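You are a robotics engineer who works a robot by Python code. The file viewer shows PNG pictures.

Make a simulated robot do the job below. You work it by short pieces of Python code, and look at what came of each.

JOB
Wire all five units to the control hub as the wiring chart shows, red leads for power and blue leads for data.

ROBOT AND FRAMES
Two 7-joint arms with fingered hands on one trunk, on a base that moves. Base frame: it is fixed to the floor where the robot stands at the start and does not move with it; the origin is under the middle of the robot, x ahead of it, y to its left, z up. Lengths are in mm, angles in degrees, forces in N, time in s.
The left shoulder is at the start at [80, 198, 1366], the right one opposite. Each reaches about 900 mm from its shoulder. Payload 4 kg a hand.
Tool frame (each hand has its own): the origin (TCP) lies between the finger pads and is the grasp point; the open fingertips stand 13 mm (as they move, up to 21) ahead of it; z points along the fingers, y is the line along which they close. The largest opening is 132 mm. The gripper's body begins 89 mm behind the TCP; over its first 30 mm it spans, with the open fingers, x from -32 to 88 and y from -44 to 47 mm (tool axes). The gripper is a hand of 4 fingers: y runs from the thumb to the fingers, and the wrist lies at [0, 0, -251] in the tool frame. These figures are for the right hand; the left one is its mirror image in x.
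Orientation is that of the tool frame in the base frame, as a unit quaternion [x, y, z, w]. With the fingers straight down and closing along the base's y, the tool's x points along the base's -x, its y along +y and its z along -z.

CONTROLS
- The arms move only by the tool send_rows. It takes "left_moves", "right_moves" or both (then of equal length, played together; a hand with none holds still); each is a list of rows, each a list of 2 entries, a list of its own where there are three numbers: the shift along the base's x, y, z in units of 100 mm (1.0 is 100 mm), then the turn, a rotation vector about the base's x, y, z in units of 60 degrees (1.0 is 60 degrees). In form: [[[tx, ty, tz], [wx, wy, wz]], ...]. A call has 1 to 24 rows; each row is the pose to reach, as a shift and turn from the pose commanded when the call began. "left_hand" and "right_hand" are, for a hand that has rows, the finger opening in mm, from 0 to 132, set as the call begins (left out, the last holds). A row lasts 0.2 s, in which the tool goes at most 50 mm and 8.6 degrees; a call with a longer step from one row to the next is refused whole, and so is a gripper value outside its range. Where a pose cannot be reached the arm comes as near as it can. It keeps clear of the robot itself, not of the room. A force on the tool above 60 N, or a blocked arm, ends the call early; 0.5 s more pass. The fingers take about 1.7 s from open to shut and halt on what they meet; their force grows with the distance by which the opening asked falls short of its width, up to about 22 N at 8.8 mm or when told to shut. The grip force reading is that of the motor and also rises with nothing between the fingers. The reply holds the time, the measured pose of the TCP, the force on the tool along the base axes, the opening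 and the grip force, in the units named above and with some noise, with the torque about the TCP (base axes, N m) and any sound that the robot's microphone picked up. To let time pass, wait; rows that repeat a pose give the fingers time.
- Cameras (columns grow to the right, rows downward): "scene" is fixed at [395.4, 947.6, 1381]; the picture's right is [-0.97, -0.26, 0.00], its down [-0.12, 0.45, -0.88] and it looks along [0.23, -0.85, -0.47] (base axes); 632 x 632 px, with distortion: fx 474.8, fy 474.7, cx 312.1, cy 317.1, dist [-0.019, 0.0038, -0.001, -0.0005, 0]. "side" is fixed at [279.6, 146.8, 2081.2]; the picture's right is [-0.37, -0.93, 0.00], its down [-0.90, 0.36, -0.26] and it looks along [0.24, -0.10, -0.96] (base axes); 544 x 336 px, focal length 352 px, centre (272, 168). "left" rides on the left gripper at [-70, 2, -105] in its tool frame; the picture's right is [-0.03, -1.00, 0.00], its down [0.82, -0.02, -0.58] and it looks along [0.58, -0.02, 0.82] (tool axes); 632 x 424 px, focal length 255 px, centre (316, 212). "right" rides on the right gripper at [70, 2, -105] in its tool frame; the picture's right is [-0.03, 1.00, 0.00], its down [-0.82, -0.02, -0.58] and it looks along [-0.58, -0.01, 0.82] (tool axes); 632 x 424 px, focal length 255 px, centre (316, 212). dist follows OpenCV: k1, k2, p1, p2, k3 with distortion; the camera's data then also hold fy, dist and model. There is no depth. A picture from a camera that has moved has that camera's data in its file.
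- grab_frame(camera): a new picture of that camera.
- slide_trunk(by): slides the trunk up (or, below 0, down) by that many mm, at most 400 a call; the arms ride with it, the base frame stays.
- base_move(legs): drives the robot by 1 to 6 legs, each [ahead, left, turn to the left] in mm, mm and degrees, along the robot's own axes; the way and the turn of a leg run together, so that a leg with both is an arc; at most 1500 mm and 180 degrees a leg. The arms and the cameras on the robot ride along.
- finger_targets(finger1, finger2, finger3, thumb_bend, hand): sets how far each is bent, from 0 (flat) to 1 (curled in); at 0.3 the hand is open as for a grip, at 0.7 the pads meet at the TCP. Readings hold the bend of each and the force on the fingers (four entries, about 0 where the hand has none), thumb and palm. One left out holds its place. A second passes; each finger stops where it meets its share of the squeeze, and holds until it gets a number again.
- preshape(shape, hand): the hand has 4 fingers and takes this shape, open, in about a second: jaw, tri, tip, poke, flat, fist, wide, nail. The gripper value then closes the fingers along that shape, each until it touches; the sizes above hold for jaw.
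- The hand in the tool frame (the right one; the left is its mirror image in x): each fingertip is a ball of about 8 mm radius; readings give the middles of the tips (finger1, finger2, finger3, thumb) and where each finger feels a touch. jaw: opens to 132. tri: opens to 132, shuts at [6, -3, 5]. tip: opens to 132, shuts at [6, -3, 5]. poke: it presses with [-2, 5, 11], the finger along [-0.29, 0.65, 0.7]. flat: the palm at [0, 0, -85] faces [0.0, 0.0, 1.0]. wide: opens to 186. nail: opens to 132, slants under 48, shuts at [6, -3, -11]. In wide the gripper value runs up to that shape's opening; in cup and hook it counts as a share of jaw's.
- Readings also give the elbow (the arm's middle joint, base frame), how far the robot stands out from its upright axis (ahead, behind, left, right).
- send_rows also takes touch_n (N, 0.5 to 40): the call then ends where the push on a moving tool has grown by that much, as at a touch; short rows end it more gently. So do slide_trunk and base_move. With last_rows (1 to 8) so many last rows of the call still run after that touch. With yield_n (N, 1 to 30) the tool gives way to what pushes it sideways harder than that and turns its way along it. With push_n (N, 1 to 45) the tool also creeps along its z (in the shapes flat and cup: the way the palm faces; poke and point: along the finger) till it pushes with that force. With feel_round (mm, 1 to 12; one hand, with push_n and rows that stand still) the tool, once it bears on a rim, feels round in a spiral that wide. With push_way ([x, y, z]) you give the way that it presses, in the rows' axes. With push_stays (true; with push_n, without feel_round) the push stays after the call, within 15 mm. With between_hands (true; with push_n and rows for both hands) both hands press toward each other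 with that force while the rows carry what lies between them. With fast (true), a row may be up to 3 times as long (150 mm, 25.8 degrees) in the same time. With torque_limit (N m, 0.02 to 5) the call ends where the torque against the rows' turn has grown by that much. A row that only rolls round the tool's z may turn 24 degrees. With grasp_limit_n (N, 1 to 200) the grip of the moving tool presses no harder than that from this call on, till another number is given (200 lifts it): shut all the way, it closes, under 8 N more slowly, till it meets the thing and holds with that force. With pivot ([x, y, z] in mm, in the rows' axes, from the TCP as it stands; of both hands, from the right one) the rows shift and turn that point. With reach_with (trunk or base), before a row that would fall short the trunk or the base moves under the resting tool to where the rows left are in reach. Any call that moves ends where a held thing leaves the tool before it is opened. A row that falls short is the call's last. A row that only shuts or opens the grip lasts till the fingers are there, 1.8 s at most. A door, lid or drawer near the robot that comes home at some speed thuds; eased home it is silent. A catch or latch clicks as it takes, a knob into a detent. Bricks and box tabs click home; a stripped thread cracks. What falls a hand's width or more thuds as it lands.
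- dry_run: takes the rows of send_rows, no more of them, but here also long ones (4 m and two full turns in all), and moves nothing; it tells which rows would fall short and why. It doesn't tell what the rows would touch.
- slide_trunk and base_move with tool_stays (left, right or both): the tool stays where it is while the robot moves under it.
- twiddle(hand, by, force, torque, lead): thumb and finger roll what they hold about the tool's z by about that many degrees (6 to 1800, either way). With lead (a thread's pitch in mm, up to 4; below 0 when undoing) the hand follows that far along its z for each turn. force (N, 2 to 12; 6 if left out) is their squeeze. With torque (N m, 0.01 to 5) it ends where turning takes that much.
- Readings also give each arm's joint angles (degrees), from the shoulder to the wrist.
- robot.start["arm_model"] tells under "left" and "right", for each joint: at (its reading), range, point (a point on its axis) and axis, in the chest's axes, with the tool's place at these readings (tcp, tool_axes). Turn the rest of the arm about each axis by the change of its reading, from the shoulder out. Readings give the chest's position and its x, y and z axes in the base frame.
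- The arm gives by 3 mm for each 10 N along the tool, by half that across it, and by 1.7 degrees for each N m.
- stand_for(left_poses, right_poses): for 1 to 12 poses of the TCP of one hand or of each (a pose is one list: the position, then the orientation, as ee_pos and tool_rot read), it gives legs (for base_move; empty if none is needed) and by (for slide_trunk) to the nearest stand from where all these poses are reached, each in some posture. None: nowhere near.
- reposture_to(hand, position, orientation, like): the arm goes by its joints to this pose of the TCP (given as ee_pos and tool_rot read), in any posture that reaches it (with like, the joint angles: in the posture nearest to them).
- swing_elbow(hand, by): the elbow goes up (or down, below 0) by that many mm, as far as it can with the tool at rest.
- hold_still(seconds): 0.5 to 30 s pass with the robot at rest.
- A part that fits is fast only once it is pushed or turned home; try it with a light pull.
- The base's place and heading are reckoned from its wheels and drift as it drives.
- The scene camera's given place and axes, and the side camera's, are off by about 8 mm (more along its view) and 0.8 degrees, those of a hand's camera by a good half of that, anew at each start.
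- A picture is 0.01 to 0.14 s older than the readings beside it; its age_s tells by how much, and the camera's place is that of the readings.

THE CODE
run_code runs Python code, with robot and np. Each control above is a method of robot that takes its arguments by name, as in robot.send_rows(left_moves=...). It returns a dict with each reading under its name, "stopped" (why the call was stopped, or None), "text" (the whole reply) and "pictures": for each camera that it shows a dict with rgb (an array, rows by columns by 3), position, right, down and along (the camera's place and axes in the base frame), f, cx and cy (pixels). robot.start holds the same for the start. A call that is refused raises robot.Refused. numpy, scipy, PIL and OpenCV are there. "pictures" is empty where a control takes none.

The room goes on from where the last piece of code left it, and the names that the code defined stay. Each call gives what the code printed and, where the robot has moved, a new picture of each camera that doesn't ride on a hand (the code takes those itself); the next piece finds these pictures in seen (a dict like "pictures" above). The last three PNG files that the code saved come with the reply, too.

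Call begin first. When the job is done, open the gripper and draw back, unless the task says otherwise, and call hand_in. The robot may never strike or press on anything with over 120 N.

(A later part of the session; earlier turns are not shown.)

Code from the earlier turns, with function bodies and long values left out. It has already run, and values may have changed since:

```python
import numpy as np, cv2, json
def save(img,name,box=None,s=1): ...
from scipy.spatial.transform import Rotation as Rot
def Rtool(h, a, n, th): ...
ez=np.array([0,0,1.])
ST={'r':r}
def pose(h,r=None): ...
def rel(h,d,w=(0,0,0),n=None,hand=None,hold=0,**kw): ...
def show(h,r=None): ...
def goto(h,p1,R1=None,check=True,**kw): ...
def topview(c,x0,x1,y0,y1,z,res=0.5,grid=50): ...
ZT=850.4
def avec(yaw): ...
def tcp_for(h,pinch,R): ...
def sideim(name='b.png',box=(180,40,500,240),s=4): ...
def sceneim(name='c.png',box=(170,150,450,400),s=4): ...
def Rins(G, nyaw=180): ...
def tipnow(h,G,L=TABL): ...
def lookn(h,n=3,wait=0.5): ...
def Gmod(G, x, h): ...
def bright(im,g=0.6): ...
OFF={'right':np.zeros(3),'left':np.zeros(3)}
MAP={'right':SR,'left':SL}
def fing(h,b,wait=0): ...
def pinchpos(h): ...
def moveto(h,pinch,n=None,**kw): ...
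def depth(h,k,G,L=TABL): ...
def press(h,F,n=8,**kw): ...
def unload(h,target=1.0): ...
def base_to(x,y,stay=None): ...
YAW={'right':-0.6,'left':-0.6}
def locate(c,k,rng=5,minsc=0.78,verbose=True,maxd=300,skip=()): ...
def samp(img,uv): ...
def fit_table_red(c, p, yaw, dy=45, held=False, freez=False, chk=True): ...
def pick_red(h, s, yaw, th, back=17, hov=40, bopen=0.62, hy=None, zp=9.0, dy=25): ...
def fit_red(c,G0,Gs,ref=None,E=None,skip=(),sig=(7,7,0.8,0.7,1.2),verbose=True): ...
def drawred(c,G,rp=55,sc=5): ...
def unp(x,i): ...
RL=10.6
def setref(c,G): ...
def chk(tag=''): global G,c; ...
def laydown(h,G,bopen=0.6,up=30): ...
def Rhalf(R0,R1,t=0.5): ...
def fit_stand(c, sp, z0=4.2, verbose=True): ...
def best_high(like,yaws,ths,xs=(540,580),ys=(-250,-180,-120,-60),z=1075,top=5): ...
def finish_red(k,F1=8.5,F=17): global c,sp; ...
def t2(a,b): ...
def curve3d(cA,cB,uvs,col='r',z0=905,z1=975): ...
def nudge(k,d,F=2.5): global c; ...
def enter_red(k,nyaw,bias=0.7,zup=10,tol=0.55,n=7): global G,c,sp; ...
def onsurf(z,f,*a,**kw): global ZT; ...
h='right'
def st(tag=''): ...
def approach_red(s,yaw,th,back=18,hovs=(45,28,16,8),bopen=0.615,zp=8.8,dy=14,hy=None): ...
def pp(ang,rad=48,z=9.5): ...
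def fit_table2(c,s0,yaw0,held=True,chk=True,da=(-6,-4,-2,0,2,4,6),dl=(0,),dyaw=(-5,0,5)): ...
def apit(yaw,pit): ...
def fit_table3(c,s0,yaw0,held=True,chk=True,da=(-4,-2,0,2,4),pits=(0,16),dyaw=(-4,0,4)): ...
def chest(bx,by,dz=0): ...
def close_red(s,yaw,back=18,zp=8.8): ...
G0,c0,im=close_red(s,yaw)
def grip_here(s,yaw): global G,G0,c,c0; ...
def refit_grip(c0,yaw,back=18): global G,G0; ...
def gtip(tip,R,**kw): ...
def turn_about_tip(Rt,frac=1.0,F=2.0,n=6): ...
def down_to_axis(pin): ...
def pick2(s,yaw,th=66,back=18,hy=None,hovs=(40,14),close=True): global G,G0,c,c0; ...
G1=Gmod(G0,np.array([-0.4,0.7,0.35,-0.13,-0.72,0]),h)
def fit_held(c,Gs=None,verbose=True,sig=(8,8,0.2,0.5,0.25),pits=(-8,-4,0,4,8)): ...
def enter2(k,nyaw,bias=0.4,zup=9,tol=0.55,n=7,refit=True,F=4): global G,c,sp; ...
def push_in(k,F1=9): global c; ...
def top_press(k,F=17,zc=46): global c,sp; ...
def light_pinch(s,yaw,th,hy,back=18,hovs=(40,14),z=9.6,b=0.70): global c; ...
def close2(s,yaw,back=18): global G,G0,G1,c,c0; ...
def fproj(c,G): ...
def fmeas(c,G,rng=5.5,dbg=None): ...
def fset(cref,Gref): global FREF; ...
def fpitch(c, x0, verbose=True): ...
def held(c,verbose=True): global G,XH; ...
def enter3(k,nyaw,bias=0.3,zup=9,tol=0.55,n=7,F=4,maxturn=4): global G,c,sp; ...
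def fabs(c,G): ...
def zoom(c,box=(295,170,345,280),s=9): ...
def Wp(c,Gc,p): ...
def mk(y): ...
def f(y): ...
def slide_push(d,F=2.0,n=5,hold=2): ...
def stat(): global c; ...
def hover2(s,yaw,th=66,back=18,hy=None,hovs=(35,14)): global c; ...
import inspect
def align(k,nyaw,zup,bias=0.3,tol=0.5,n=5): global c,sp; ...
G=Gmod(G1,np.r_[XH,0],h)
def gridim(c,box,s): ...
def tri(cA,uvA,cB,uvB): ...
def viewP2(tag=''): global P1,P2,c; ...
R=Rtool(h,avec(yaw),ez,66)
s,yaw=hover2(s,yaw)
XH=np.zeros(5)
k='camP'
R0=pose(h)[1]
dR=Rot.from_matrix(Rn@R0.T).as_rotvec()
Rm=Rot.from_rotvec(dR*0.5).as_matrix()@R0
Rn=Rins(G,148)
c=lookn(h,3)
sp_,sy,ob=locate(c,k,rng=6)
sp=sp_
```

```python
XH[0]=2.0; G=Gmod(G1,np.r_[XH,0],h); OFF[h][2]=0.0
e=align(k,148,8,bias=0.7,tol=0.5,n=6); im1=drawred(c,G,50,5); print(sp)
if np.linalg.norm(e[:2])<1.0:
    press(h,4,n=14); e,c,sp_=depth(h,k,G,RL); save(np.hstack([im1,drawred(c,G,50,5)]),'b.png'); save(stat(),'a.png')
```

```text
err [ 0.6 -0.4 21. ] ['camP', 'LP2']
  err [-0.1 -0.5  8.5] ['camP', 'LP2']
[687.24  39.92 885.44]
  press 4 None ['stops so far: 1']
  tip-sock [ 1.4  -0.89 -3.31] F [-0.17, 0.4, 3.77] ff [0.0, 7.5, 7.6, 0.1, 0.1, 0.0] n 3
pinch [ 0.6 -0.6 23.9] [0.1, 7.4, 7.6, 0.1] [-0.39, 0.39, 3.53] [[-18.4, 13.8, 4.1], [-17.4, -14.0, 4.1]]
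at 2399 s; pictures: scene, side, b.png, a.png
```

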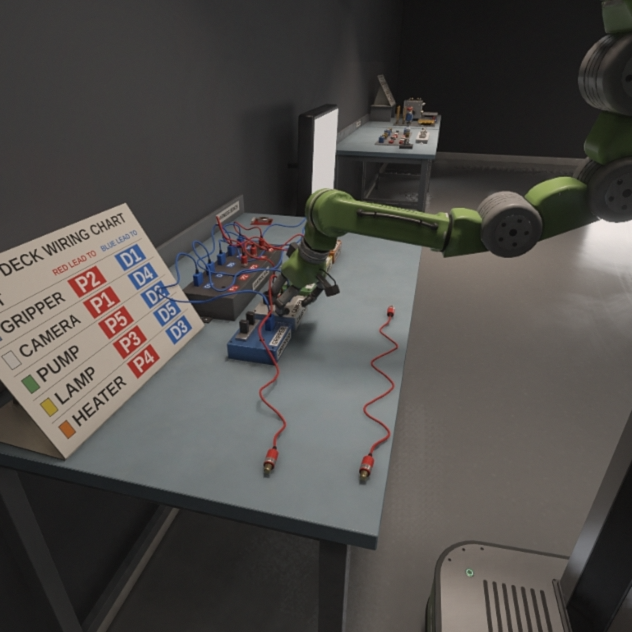

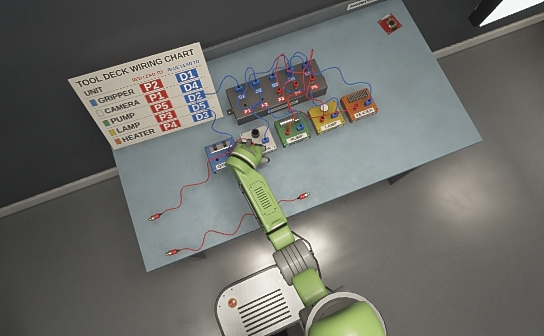

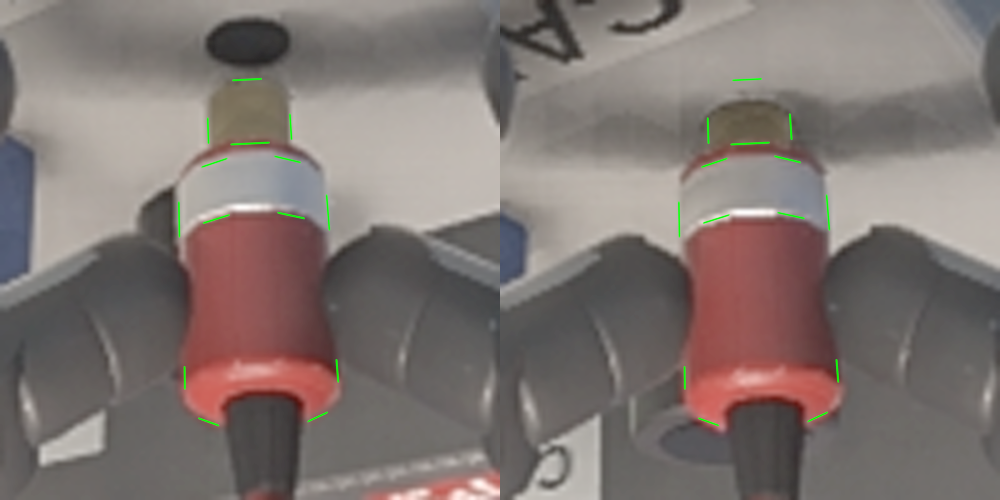

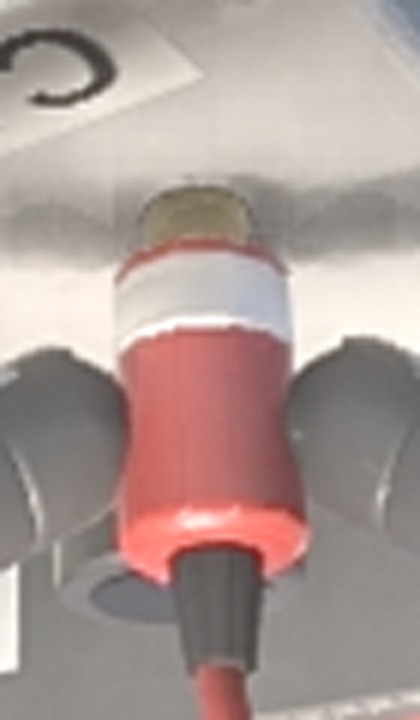

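```python
e,im=push_in(k); save(im,'b.png')
if e[2]<-5:
    unload(h); fing(h,0.66); fing(h,0.62,0.5); moveto(h,sp+[0,0,46]); c=lookn(h,2); save(c,'c.png',None,1.5)
    ok=top_press(k)
```

```text
press 9 None ['stops so far: 1']
  tip-sock [ 0.86 -0.37 -6.66] F [-0.83, 0.43, 7.51] ff [0.0, 8.7, 8.9, 0.0, 0.0, 0.0] n 3
  standing [-1.8  0.1  6.5] res [ 0.9 -1.6 -0.1 -0.1  1.3  0.1 -0.1 -0.   0.3  0.9  0.2]
  stand [-1.81  0.06  6.48]
  over top [ 1.51 -0.83 45.34]
  over top [ 0.11  0.07 45.54]
  press 5 stopped in row 12 (right hand): the held thing left the tool; the commanded pose is now the measured one ['stops so far: 1', 'stopped in row 12 (right hand): the held thing left the tool; the commanded pose is now the measured one']
  pinch [ 0.08  0.48 40.88]
  press 17 None ['heard: snap', 'stops so far: 1']
  pinch [ 0.79 -2.15 33.3 ] [0.0, 5.3, 12.8, 0.0, 0.1, 0.1] [-1.55, -3.0, 16.03]
  standing [-1.2  1.5  1.5] res [ 0.5 -1.1 -0.7  0.1 -0.2  0.5 -0.1 -0.1 -0.   0.1  0. ]
seated True
at 2426 s; pictures: scene, side, b.png, c.png, a.png
```

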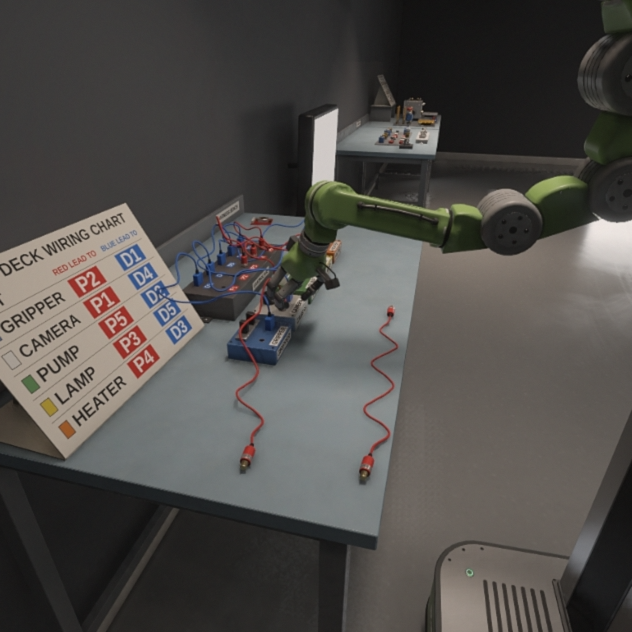

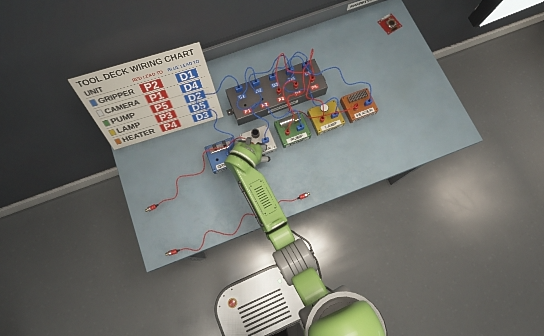

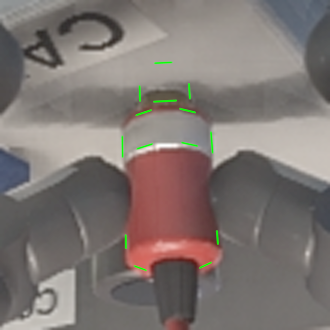

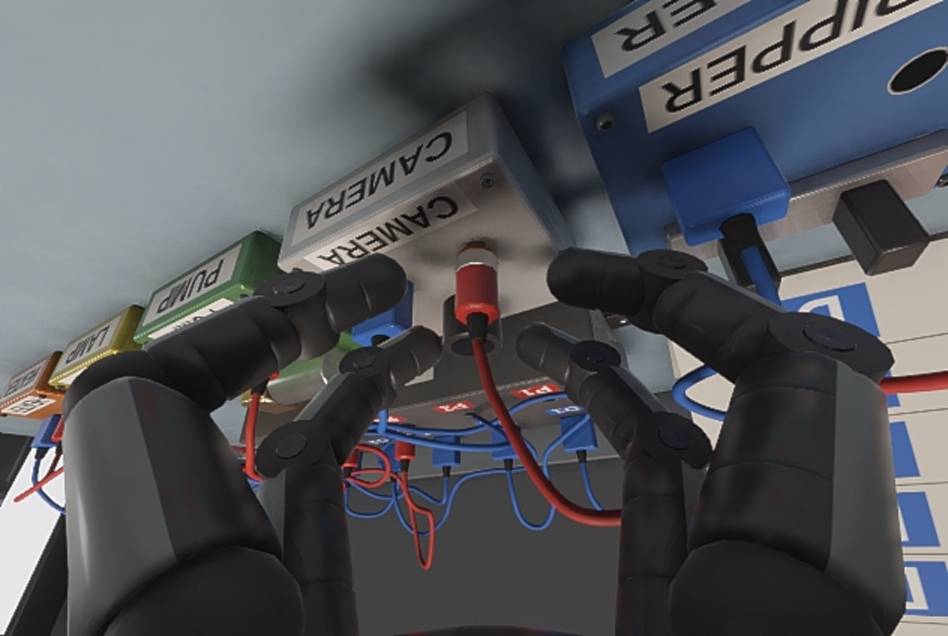

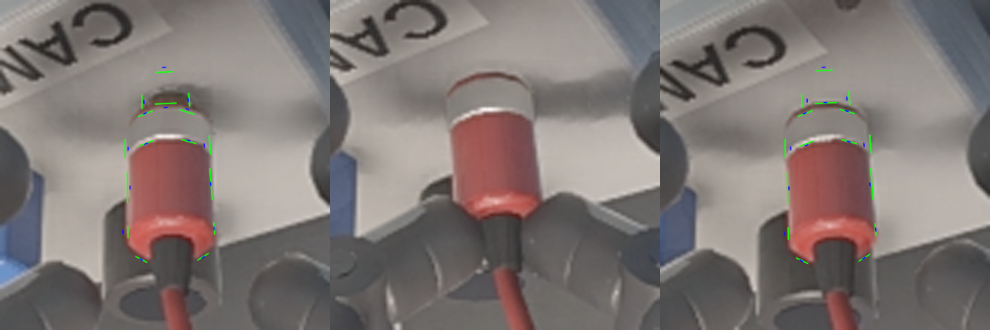

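```python
rel(h,14*avec(160)+[0,0,8],n=3,touch_n=2); r=rel(h,[-75,-15,10],n=8,touch_n=2); c=lookn(h,1); sceneim('c.png',(170,220,450,500),3); st()
R=Rtool(h,avec(148),ez,-5); goto(h,tcp_for(h,[560,60,1010],R),R,step=20)
base_to(55,420)
R=Rtool(h,avec(115),ez,25); goto(h,tcp_for(h,[600,310,1000],R),R)
R=Rtool(h,avec(95),ez,45); goto(h,tcp_for(h,[625,400,950],R),R); c=lookn(h,2); show(h)
save(bright(topview(c,540,740,280,500,ZT+5,res=0.25,grid=20)),'a.png'); save(bright(c['rgb']),'b.png',s=1.5)
```

```text
[584.  41. 938.] ff [0.0, 0.0, 0.1, 0.0] F None None
base [50.2, 419.4, -0.2] None ['stops so far: 1']
right [624.5, 409.6, 965.1] F [0.0, 0.4, 0.5] open 39.0 ff [0.0, 0.0, 0.0, 0.1, 0.0, 0.1] q [-1.7, 10.6, 64.1, 17.0, 82.6, -114.4, 36.3] elb [331.9, 223.3, 1170.1] ['stops so far: 1']
at 2439 s; pictures: scene, side, c.png, a.png, b.png
```

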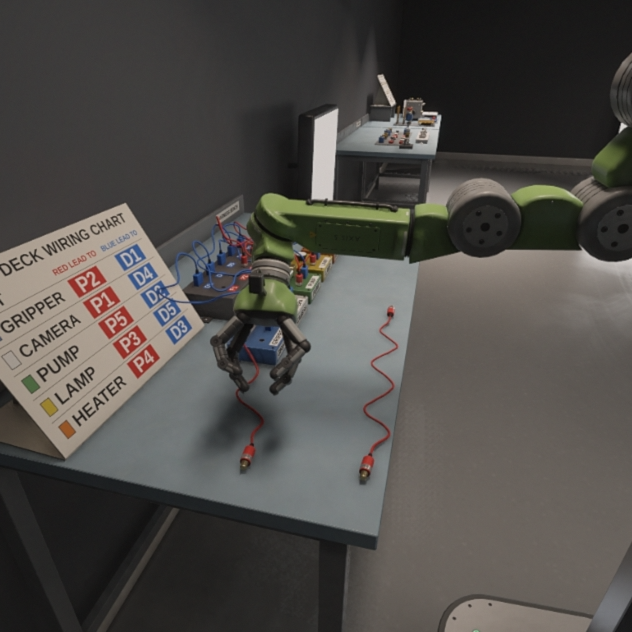

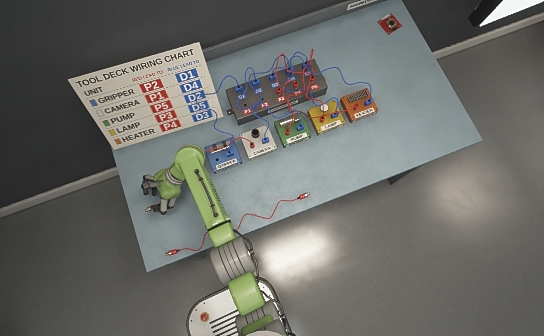

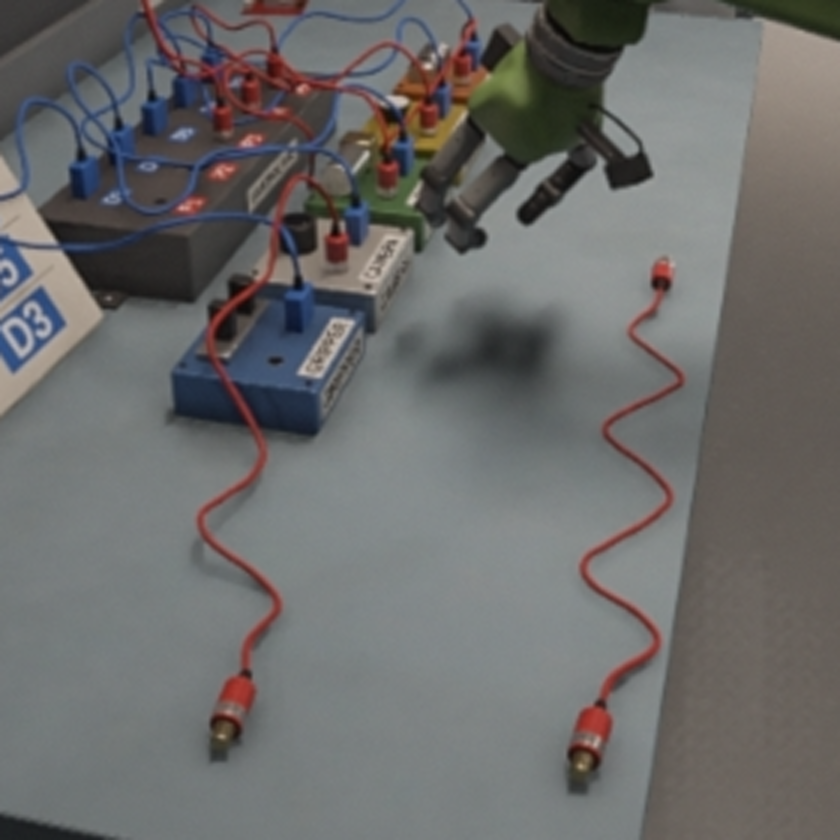

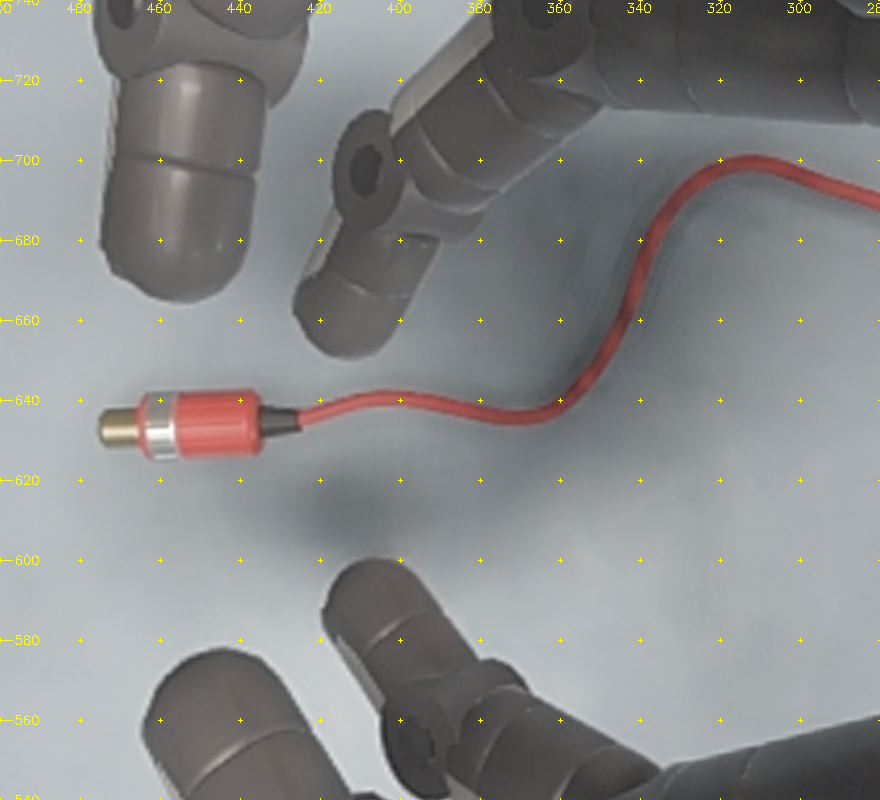

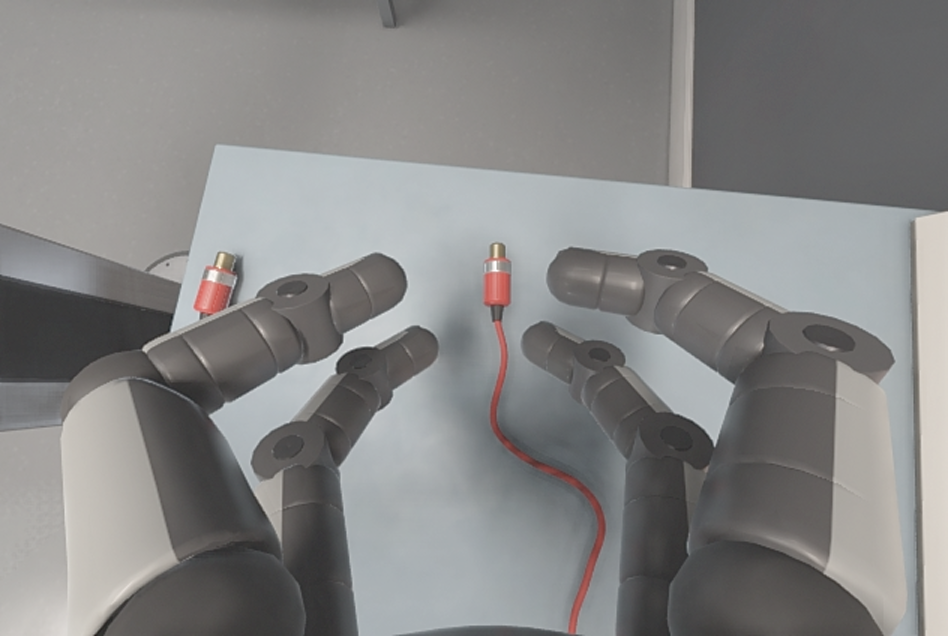

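```python
s,yaw,im=fit_table_red(c,[634,449],93,dy=15,chk=False)
R=Rtool(h,avec(yaw),ez,66); goto(h,tcp_for(h,np.r_[(s-18*avec(yaw))[:2],ZT+65],R),R); c=lookn(h,2); s,yaw,pit,im=fit_table3(c,s,yaw,da=(-4,-2,0,2,4))
s,yaw=hover2(s,yaw); sceneim('c.png',(190,260,380,490),4); close2(s,yaw,18); fset(c0,G0); XH=np.zeros(5); show(h)
```

```text
red [633.25 462.34 858.4 ] yaw 91.7 med 0.13 bad 1
red [634.1 462.3 858.4] yaw 92.2 pitch 0 score 0.22 bad 0
red [631.8 462.1 858.4] yaw 92.5 pitch 0 score 0.25 bad 0
red [632.9 462.8 858.4] yaw 92.3 pitch 0 score 0.2 bad 1
STOPPED stopped in row 3 (right hand): the force on the tool changed by as much as was asked; the commanded pose now lies on the row's line, as far along as the tool got
pinch height 8.0 ff [0.1, 0.1] off [0.18 1.08]
red [633.8 461.8 858.4] yaw 92.4 pitch 0 score 0.27 bad 1
err [-0.78  2.09  0.03]
grip [6.7, 6.7] [[-18.1, 14.3, 4.5], [-18.0, -14.6, 3.8]] [0.39, -0.23, -0.49]
red [631.1 459.2 858.4] yaw 98.2 pitch 0 score 0.22 bad 1
pinch in plug frame [-16.24   0.5    1.13]
held: pitch,yaw,ax,lat,nrm [-0.63  0.27 -0.22 -0.12  0.28] res [ 0.   1.  -2.   0.  -0.1  0.1 -0.  -0.8 -0.1  0.1  0.   0.1 -0.4  0.1]
     [633. 447. 871.] [[-18.1, 14.3, 4.5], [-18.0, -14.6, 3.8]] [6.8, 6.7] [-0.09, 0.16, 0.27]
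held: pitch,yaw,ax,lat,nrm [-0.32 -0.05 -0.28 -0.05  0.33] res [ 0.   0.5 -1.8  0.  -0.1 -0.  -0.1 -0.8 -0.   0.1  0.1  0.2 -0.4  0.4]
     [634. 445. 891.] [[-18.1, 14.3, 4.5], [-18.0, -14.6, 3.8]] [6.7, 6.8] [0.08, 0.11, -0.05]
ref {'tip': array([-0.34,  0.04]), 'g2': array([-1.86,  0.13]), 'bb': array([-0.97,  0.13]), 'bt': array([3.48, 0.11])}
right [633.6, 448.1, 909.3] F [0.0, 0.7, 0.3] open 39.2 ff [0.0, 6.7, 6.8, 0.0, 0.0, 0.0] q [-0.2, 23.5, 37.5, 12.8, 98.5, -104.0, 16.6] elb [361.3, 219.2, 1132.7] ['stops so far: 1']
at 2457 s; pictures: scene, side, c.png, a.png
```

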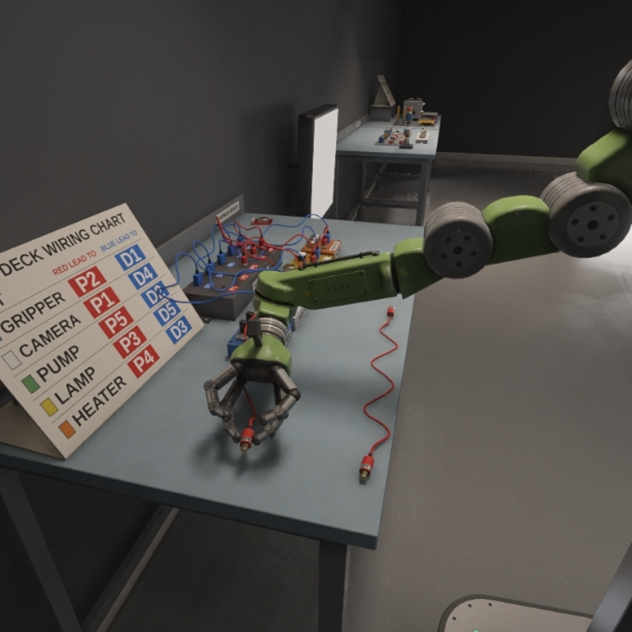

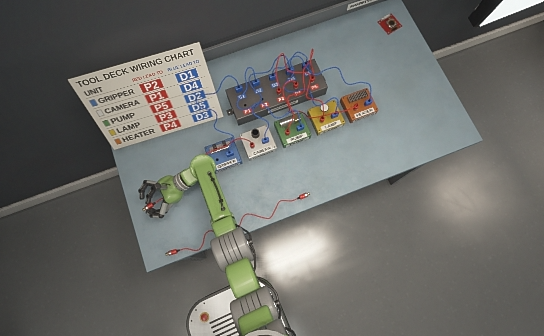

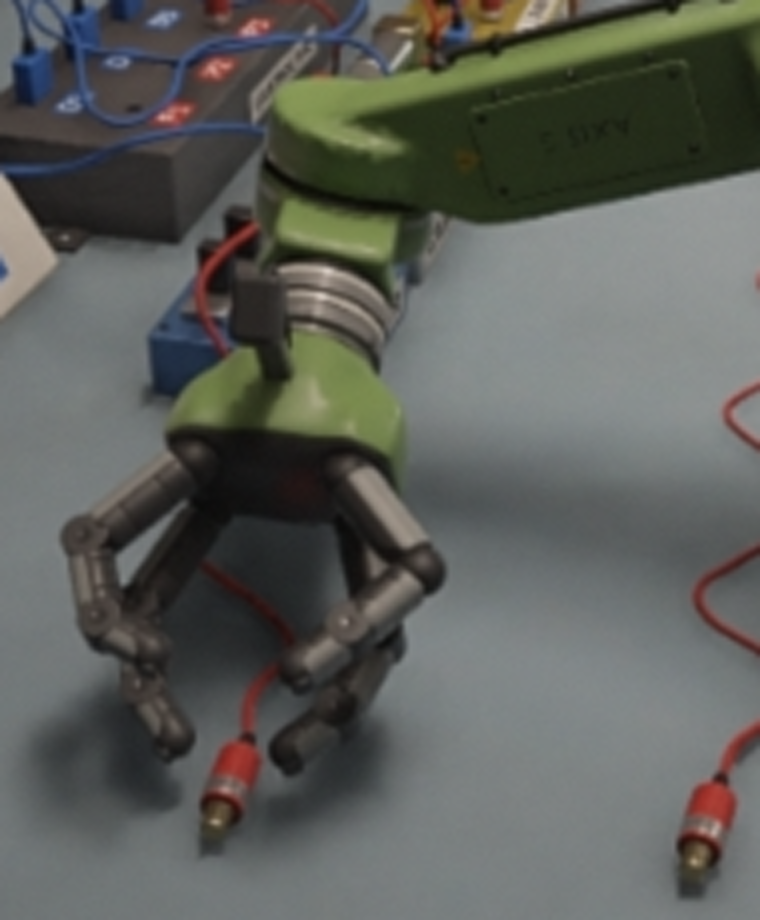

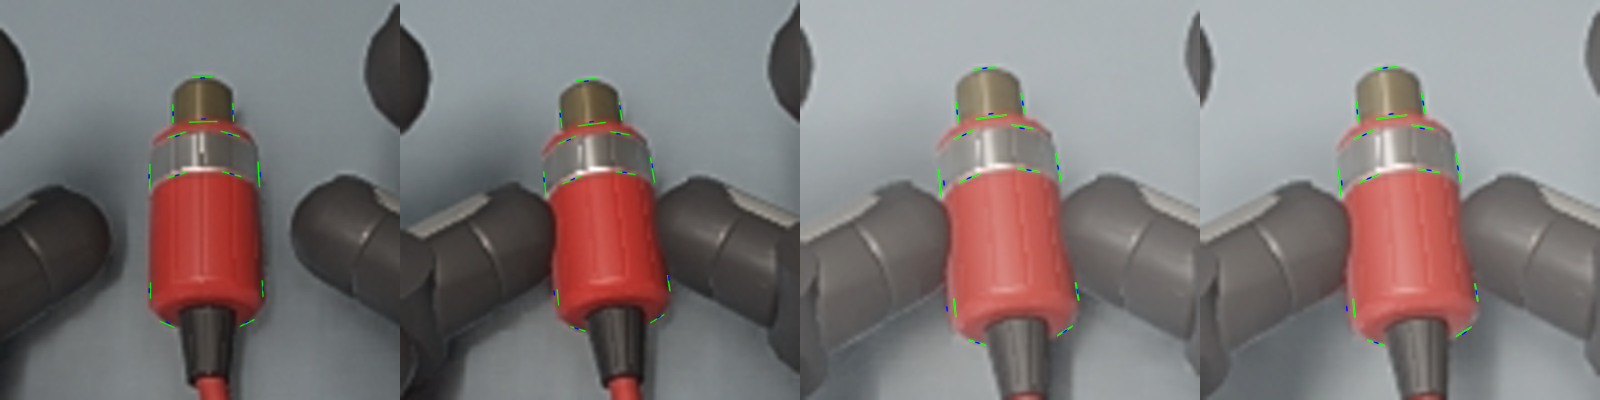

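```python
r=goto(h,tcp_for(h,np.r_[pinchpos(h)[:2],ZT+9.5],pose(h)[1]),step=8,touch_n=2); fing(h,0.67); fing(h,0.62,0.5); rel(h,[0,0,4],n=2)
c=lookn(h,2); s,yaw,pit,im=fit_table3(c,pinchpos(h)+16*avec(98),98,pits=(0,17),da=(-4,-2,0,2,4),dyaw=(-4,0,4))
R=Rtool(h,avec(yaw),ez,66); goto(h,tcp_for(h,np.r_[(s-18*avec(yaw))[:2],ZT+13],R),R,step=6,astep=3)
c=lookn(h,2); s,yaw,pit,im=fit_table3(c,s,yaw,pits=(0,17),da=(-3,0,3),dyaw=(-3,3)); print(pinchpos(h)-(s-18*avec(yaw)))
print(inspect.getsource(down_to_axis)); save(im,'b.png')
```

```text
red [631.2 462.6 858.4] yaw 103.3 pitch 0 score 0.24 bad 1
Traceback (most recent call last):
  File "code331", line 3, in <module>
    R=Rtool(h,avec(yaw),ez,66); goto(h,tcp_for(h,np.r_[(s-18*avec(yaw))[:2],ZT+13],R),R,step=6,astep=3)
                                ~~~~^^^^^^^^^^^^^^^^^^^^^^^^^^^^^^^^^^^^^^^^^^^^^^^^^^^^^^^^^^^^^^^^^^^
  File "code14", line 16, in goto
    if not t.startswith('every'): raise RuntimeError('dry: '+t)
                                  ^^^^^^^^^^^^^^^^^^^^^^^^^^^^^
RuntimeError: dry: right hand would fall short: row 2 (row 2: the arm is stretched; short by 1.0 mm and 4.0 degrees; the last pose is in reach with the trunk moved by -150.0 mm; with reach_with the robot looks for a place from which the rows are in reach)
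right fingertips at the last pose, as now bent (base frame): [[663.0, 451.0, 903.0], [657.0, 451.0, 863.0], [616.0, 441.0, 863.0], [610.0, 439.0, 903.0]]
at 2462 s; pictures: scene, side
```

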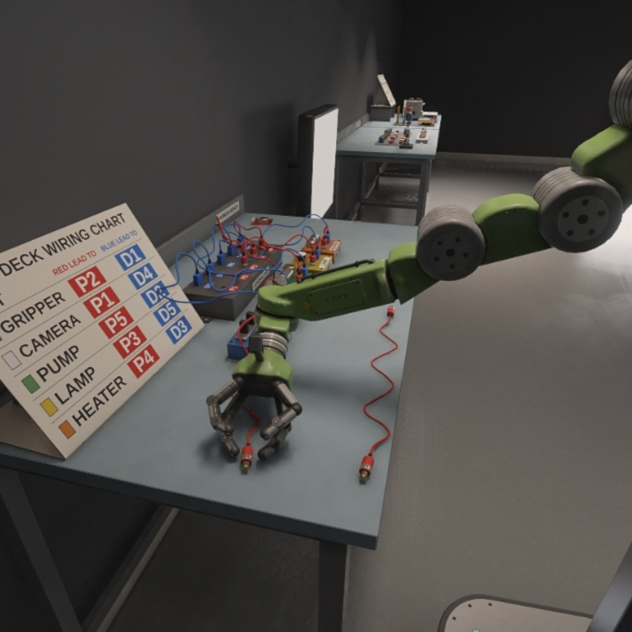

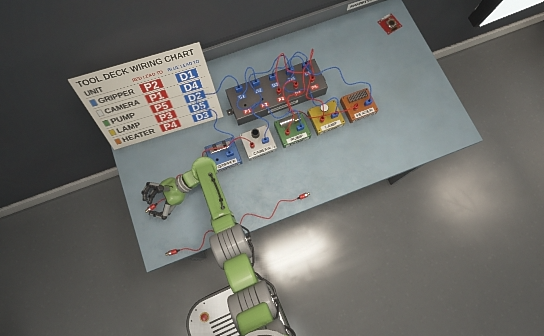

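```python
R=pose(h)[1]; goto(h,tcp_for(h,np.r_[(s-17*avec(yaw))[:2],ZT+10.5],R),R,step=4)
for b_ in (0.655,0.70): fing(h,b_)
R=Rtool(h,avec(82),ez,66); goto(h,tcp_for(h,[598,440,ZT+10.8],R),R,step=5,astep=2); st()
fing(h,0.66); fing(h,0.62,0.5); rel(h,[0,0,2.5],n=1); c=lookn(h,2); s,yaw,pit,im=fit_table3(c,pinchpos(h)+17*avec(90),90,pits=(0,17),da=(-4,-2,0,2,4),dyaw=(-6,-2,2,6))
R=Rtool(h,avec(yaw),ez,66); goto(h,tcp_for(h,np.r_[(s-18*avec(yaw))[:2],ZT+13],R),R,step=6,astep=3)
c=lookn(h,2); s,yaw,pit,im2=fit_table3(c,s,yaw,pits=(0,17),da=(-3,0,3),dyaw=(-3,3)); print(pinchpos(h)-(s-18*avec(yaw)))
save(np.hstack([im,im2]),'b.png')
```

```text
[599. 442. 879.] ff [0.0, 5.4, 3.8, 0.0] F None None
red [597.  457.3 858.4] yaw 97.4 pitch 0 score 0.29 bad 1
red [597.8 457.8 858.4] yaw 97.2 pitch 0 score 0.26 bad 2
[ 0.37 -0.74  5.54]
at 2473 s; pictures: scene, side, b.png
```

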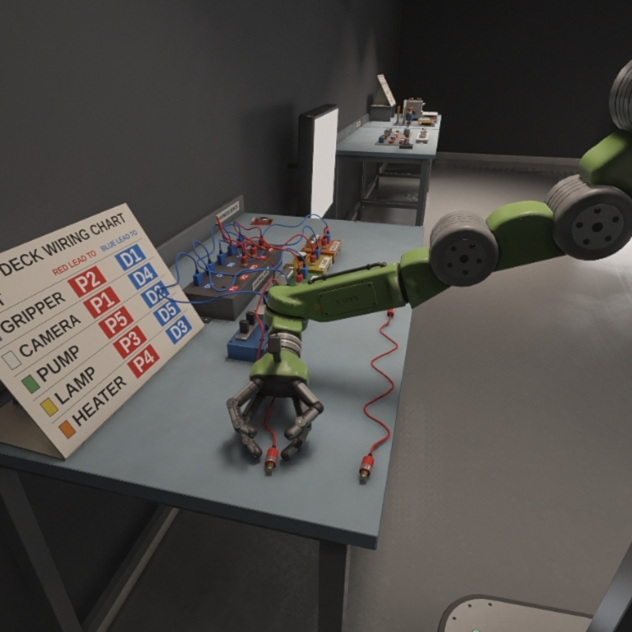

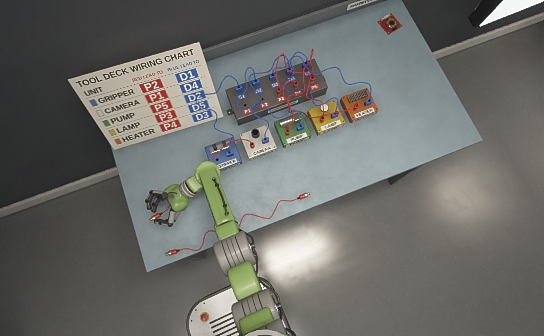

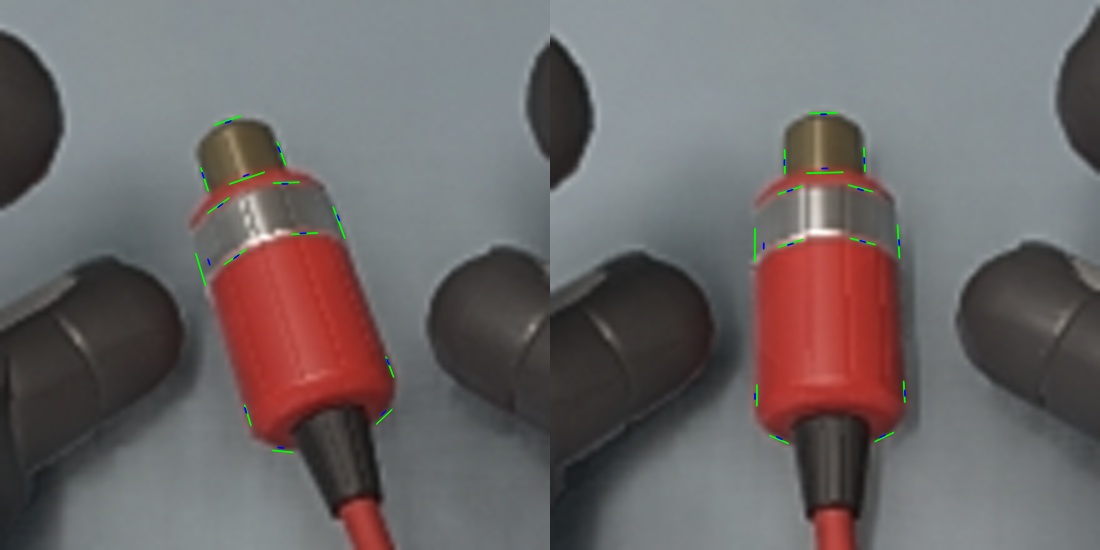

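```python
close2(s,yaw,18); fset(c0,G0); XH=np.zeros(5); print(G0[1].round(3))
```

```text
pinch height 7.6 ff [0.0, 0.1] off [-0.33 -0.34]
red [596.5 456.9 858.4] yaw 97.3 pitch 0 score 0.29 bad 2
err [ 0.89  0.52 -0.26]
grip [6.7, 6.7] [[-17.1, 13.9, 4.0], [-18.2, -14.0, 4.7]] [-0.48, -0.17, -0.08]
red [597.4 456.8 858.4] yaw 98.4 pitch 0 score 0.32 bad 3
pinch in plug frame [-17.84   0.38   0.23]
held: pitch,yaw,ax,lat,nrm [-1.16  0.38 -0.2  -0.14 -0.61] res [-0.1  1.5 -2.1  0.1 -0.1  0.  -0.1 -0.9 -0.1  0.1  0.1 -0.  -0.3  0.2]
     [600. 442. 872.] [[-17.1, 13.9, 4.0], [-18.2, -14.0, 4.7]] [6.9, 6.7] [0.11, -0.1, -0.17]
held: pitch,yaw,ax,lat,nrm [-0.86  0.26 -0.18 -0.11 -0.66] res [-0.1  0.2 -1.9  0.2 -0.1  0.  -0.1 -0.9 -0.1  0.1  0.   0.  -0.3  0.1]
     [600. 440. 892.] [[-17.1, 13.9, 4.0], [-18.2, -14.0, 4.7]] [6.7, 6.7] [0.17, 0.63, -0.5]
ref {'tip': array([-1.25,  0.04]), 'g2': array([-2.95,  0.13]), 'bb': array([-1.54,  0.13]), 'bt': array([3.14, 0.11])}
[[ 0.41 -0.01  0.91]
 [-0.02 -1.    0.  ]
 [ 0.91 -0.02 -0.41]]
at 2481 s; pictures: scene, side, a.png
```

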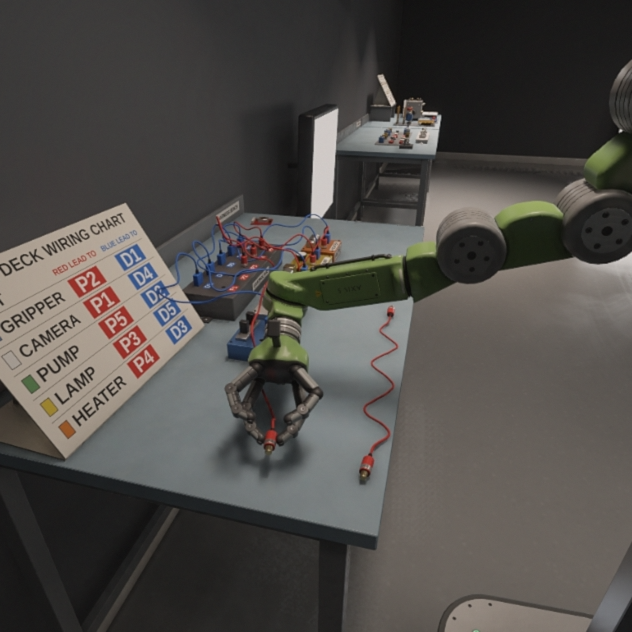

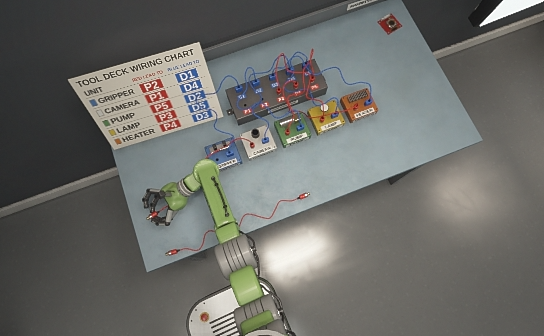

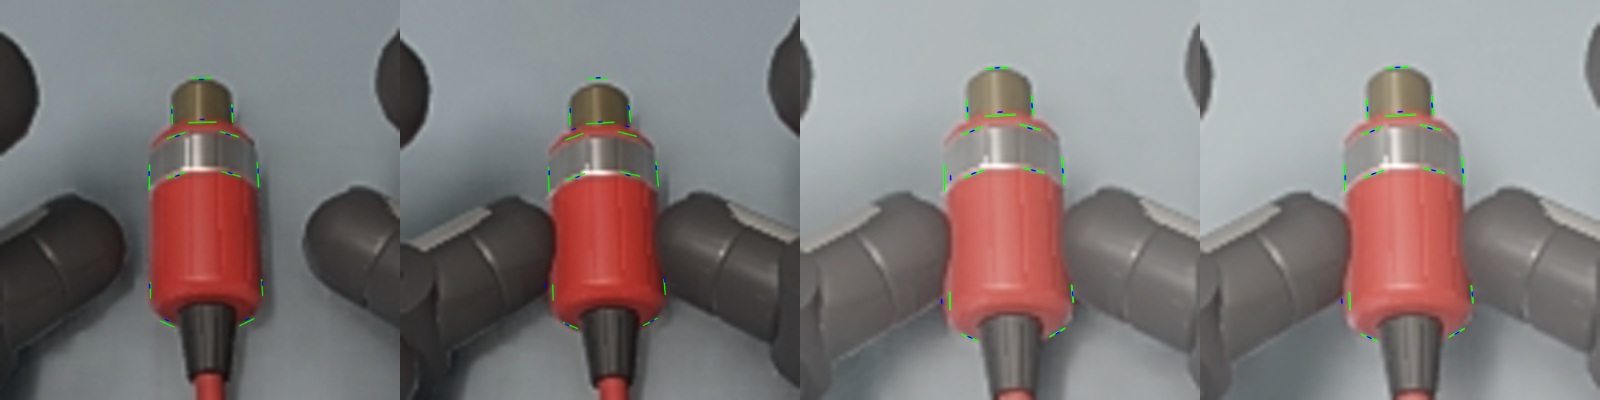

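```python
fset(c,G1)
k='P1'; Rn=Rins(G,175); R0=pose(h)[1]; dR=Rot.from_matrix(Rn@R0.T).as_rotvec(); Rm=Rot.from_rotvec(dR*0.5).as_matrix()@R0
gtip([590,370,985],Rm,step=15,astep=5)
gtip([600,240,1085],Rn,step=15,astep=5,touch_n=3); c=lookn(h,2); held(c); show(h)
save(bright(c['rgb']),'a.png',s=1.5); sceneim('c.png',(170,90,420,390),3.5); sideim('b.png',(150,70,350,220),6)
```

```text
ref {'tip': array([0.25, 0.04]), 'g2': array([-2.09,  0.13]), 'bb': array([-1.25,  0.13]), 'bt': array([3.17, 0.1 ])}
tip [590.2 371.4 985.2] ff [0.0, 6.7, 6.8, 0.1] F [0.5, -0.8, -0.2] None
tip [ 600.5  240.1 1084.1] ff [0.0, 6.8, 6.8, 0.0] F [0.7, 0.6, 0.5] None
  pitch 3.4 ax -0.31 res [-0.   0.1  0.2 -0.2] str [np.float32(0.025), np.float32(0.127), np.float32(0.153), np.float32(0.082)]
right [581.6, 241.4, 1109.6] F [-0.5, -0.8, -0.2] open 39.1 ff [0.1, 6.8, 6.8, 0.0, 0.0, 0.0] q [-4.1, -16.5, 81.7, 72.5, 61.0, -151.8, -18.9] elb [247.2, 228.3, 1138.2] ['stops so far: 1']
at 2491 s; pictures: scene, side, a.png, c.png, b.png
```

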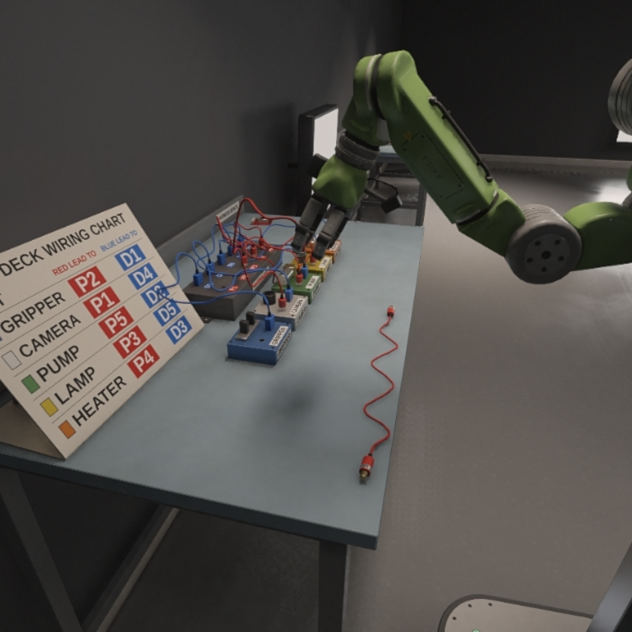

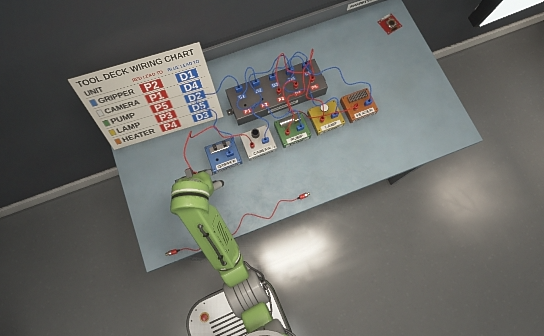

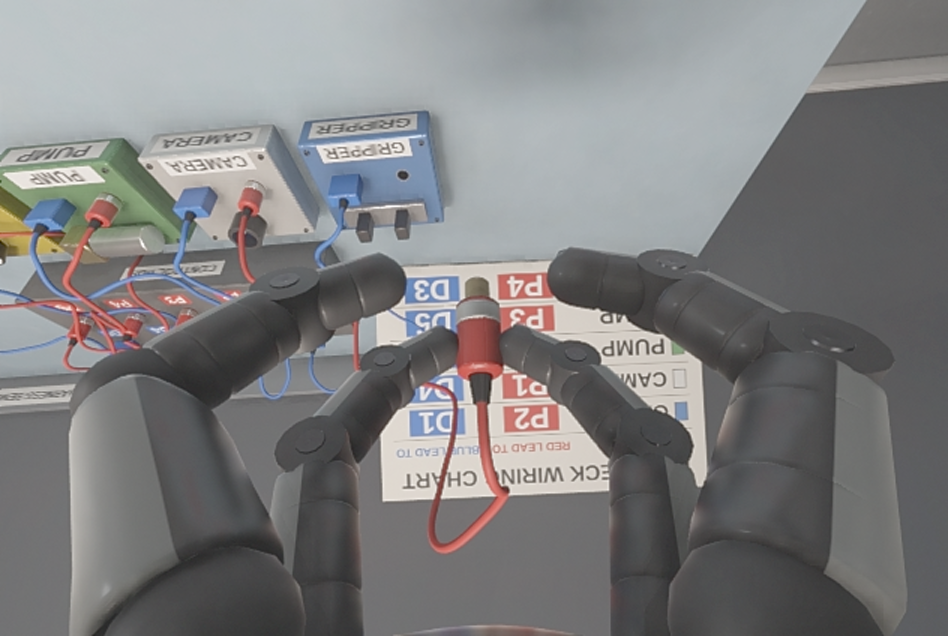

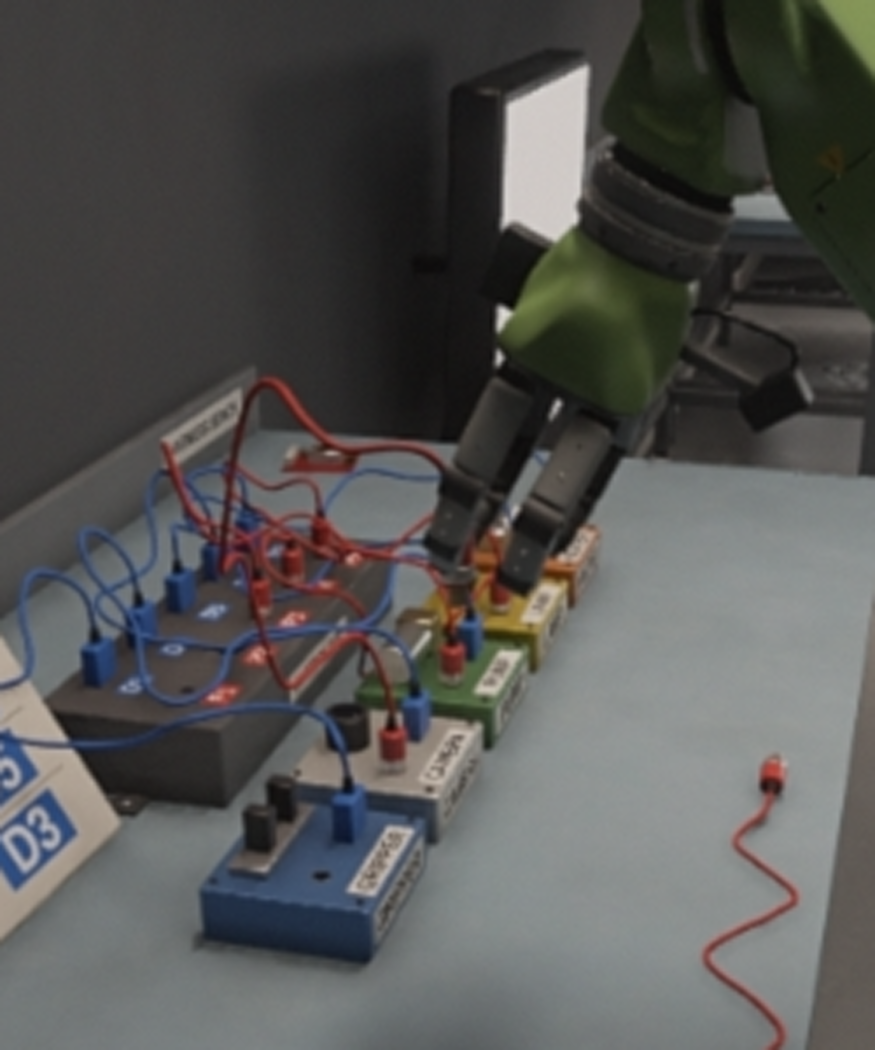

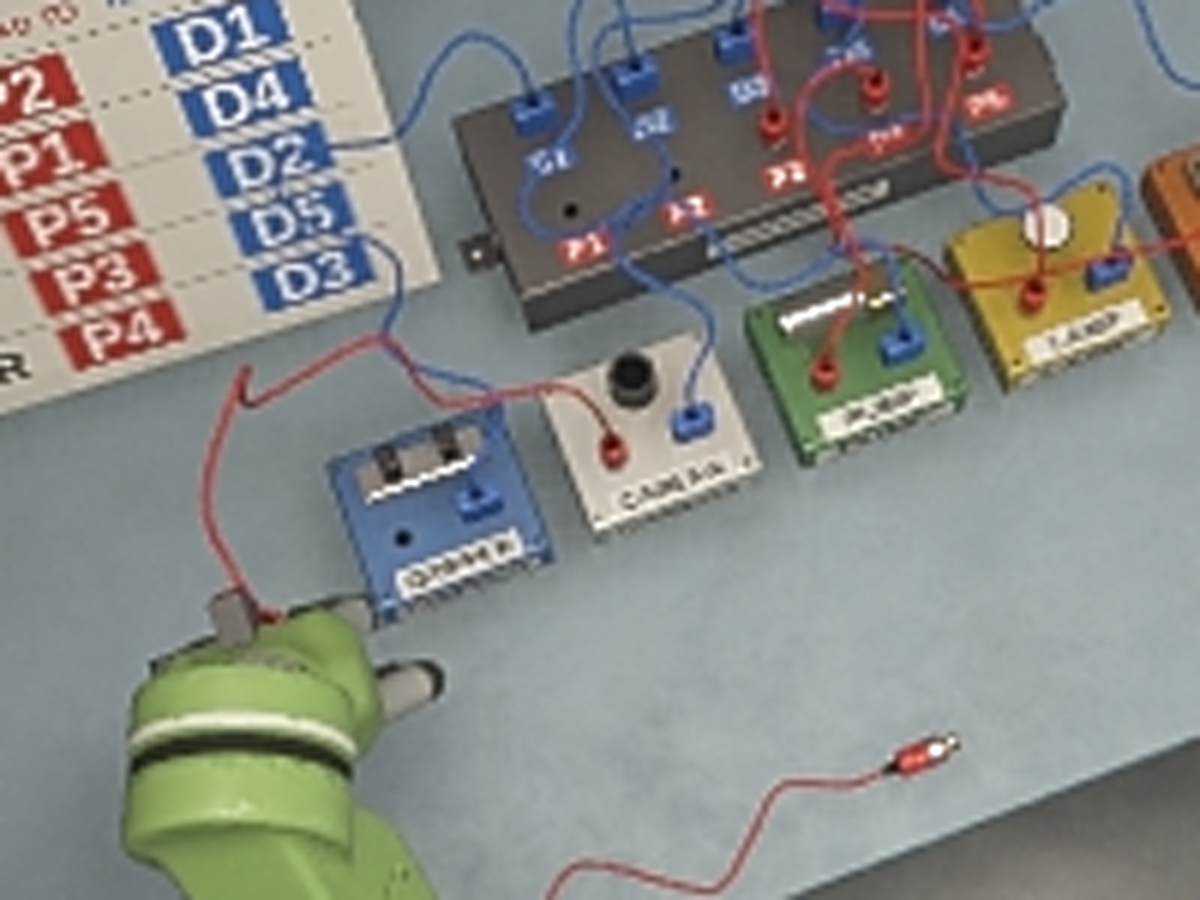

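```python
Rn=Rins(G,205); gtip([625,225,1095],Rn,step=12,astep=5,touch_n=3)
base_to(70,190); print(tipnow(h,G,RL)); sideim('a.png',(180,40,380,190),5)
base_to(178,170); c=lookn(h,2); held(c); print(tipnow(h,G,RL),ST['r'][h+'_finger forces']); show(h)
sceneim('c.png',(150,110,370,350),4); save(bright(c['rgb']),'b.png',s=1.5)
```

```text
tip [ 625.3  225.5 1094.5] ff [0.0, 6.8, 6.8, 0.0] F [-0.8, 0.4, -0.2] None
base [66.5, 194.1, -0.4] None ['stops so far: 1']
[ 642.37   -4.36 1093.94]
base [179.1, 168.8, -0.4] None ['stops so far: 1']
  pitch 5.6 ax -0.10 res [-0.   0.4  0.1 -0.3] str [np.float32(0.033), np.float32(0.125), np.float32(0.16), np.float32(0.085)]
[ 753.31  -27.19 1092.37] [0.0, 6.8, 6.7, 0.0, 0.0, 0.0]
right [737.3, -34.7, 1116.3] F [0.9, 0.8, -0.4] open 38.9 ff [0.0, 6.8, 6.7, 0.0, 0.0, 0.0] q [8.1, -8.6, 76.4, 69.0, 77.2, -148.7, -53.0] elb [398.5, -51.9, 1145.7] ['stops so far: 1']
at 2498 s; pictures: scene, side, a.png, c.png, b.png
```

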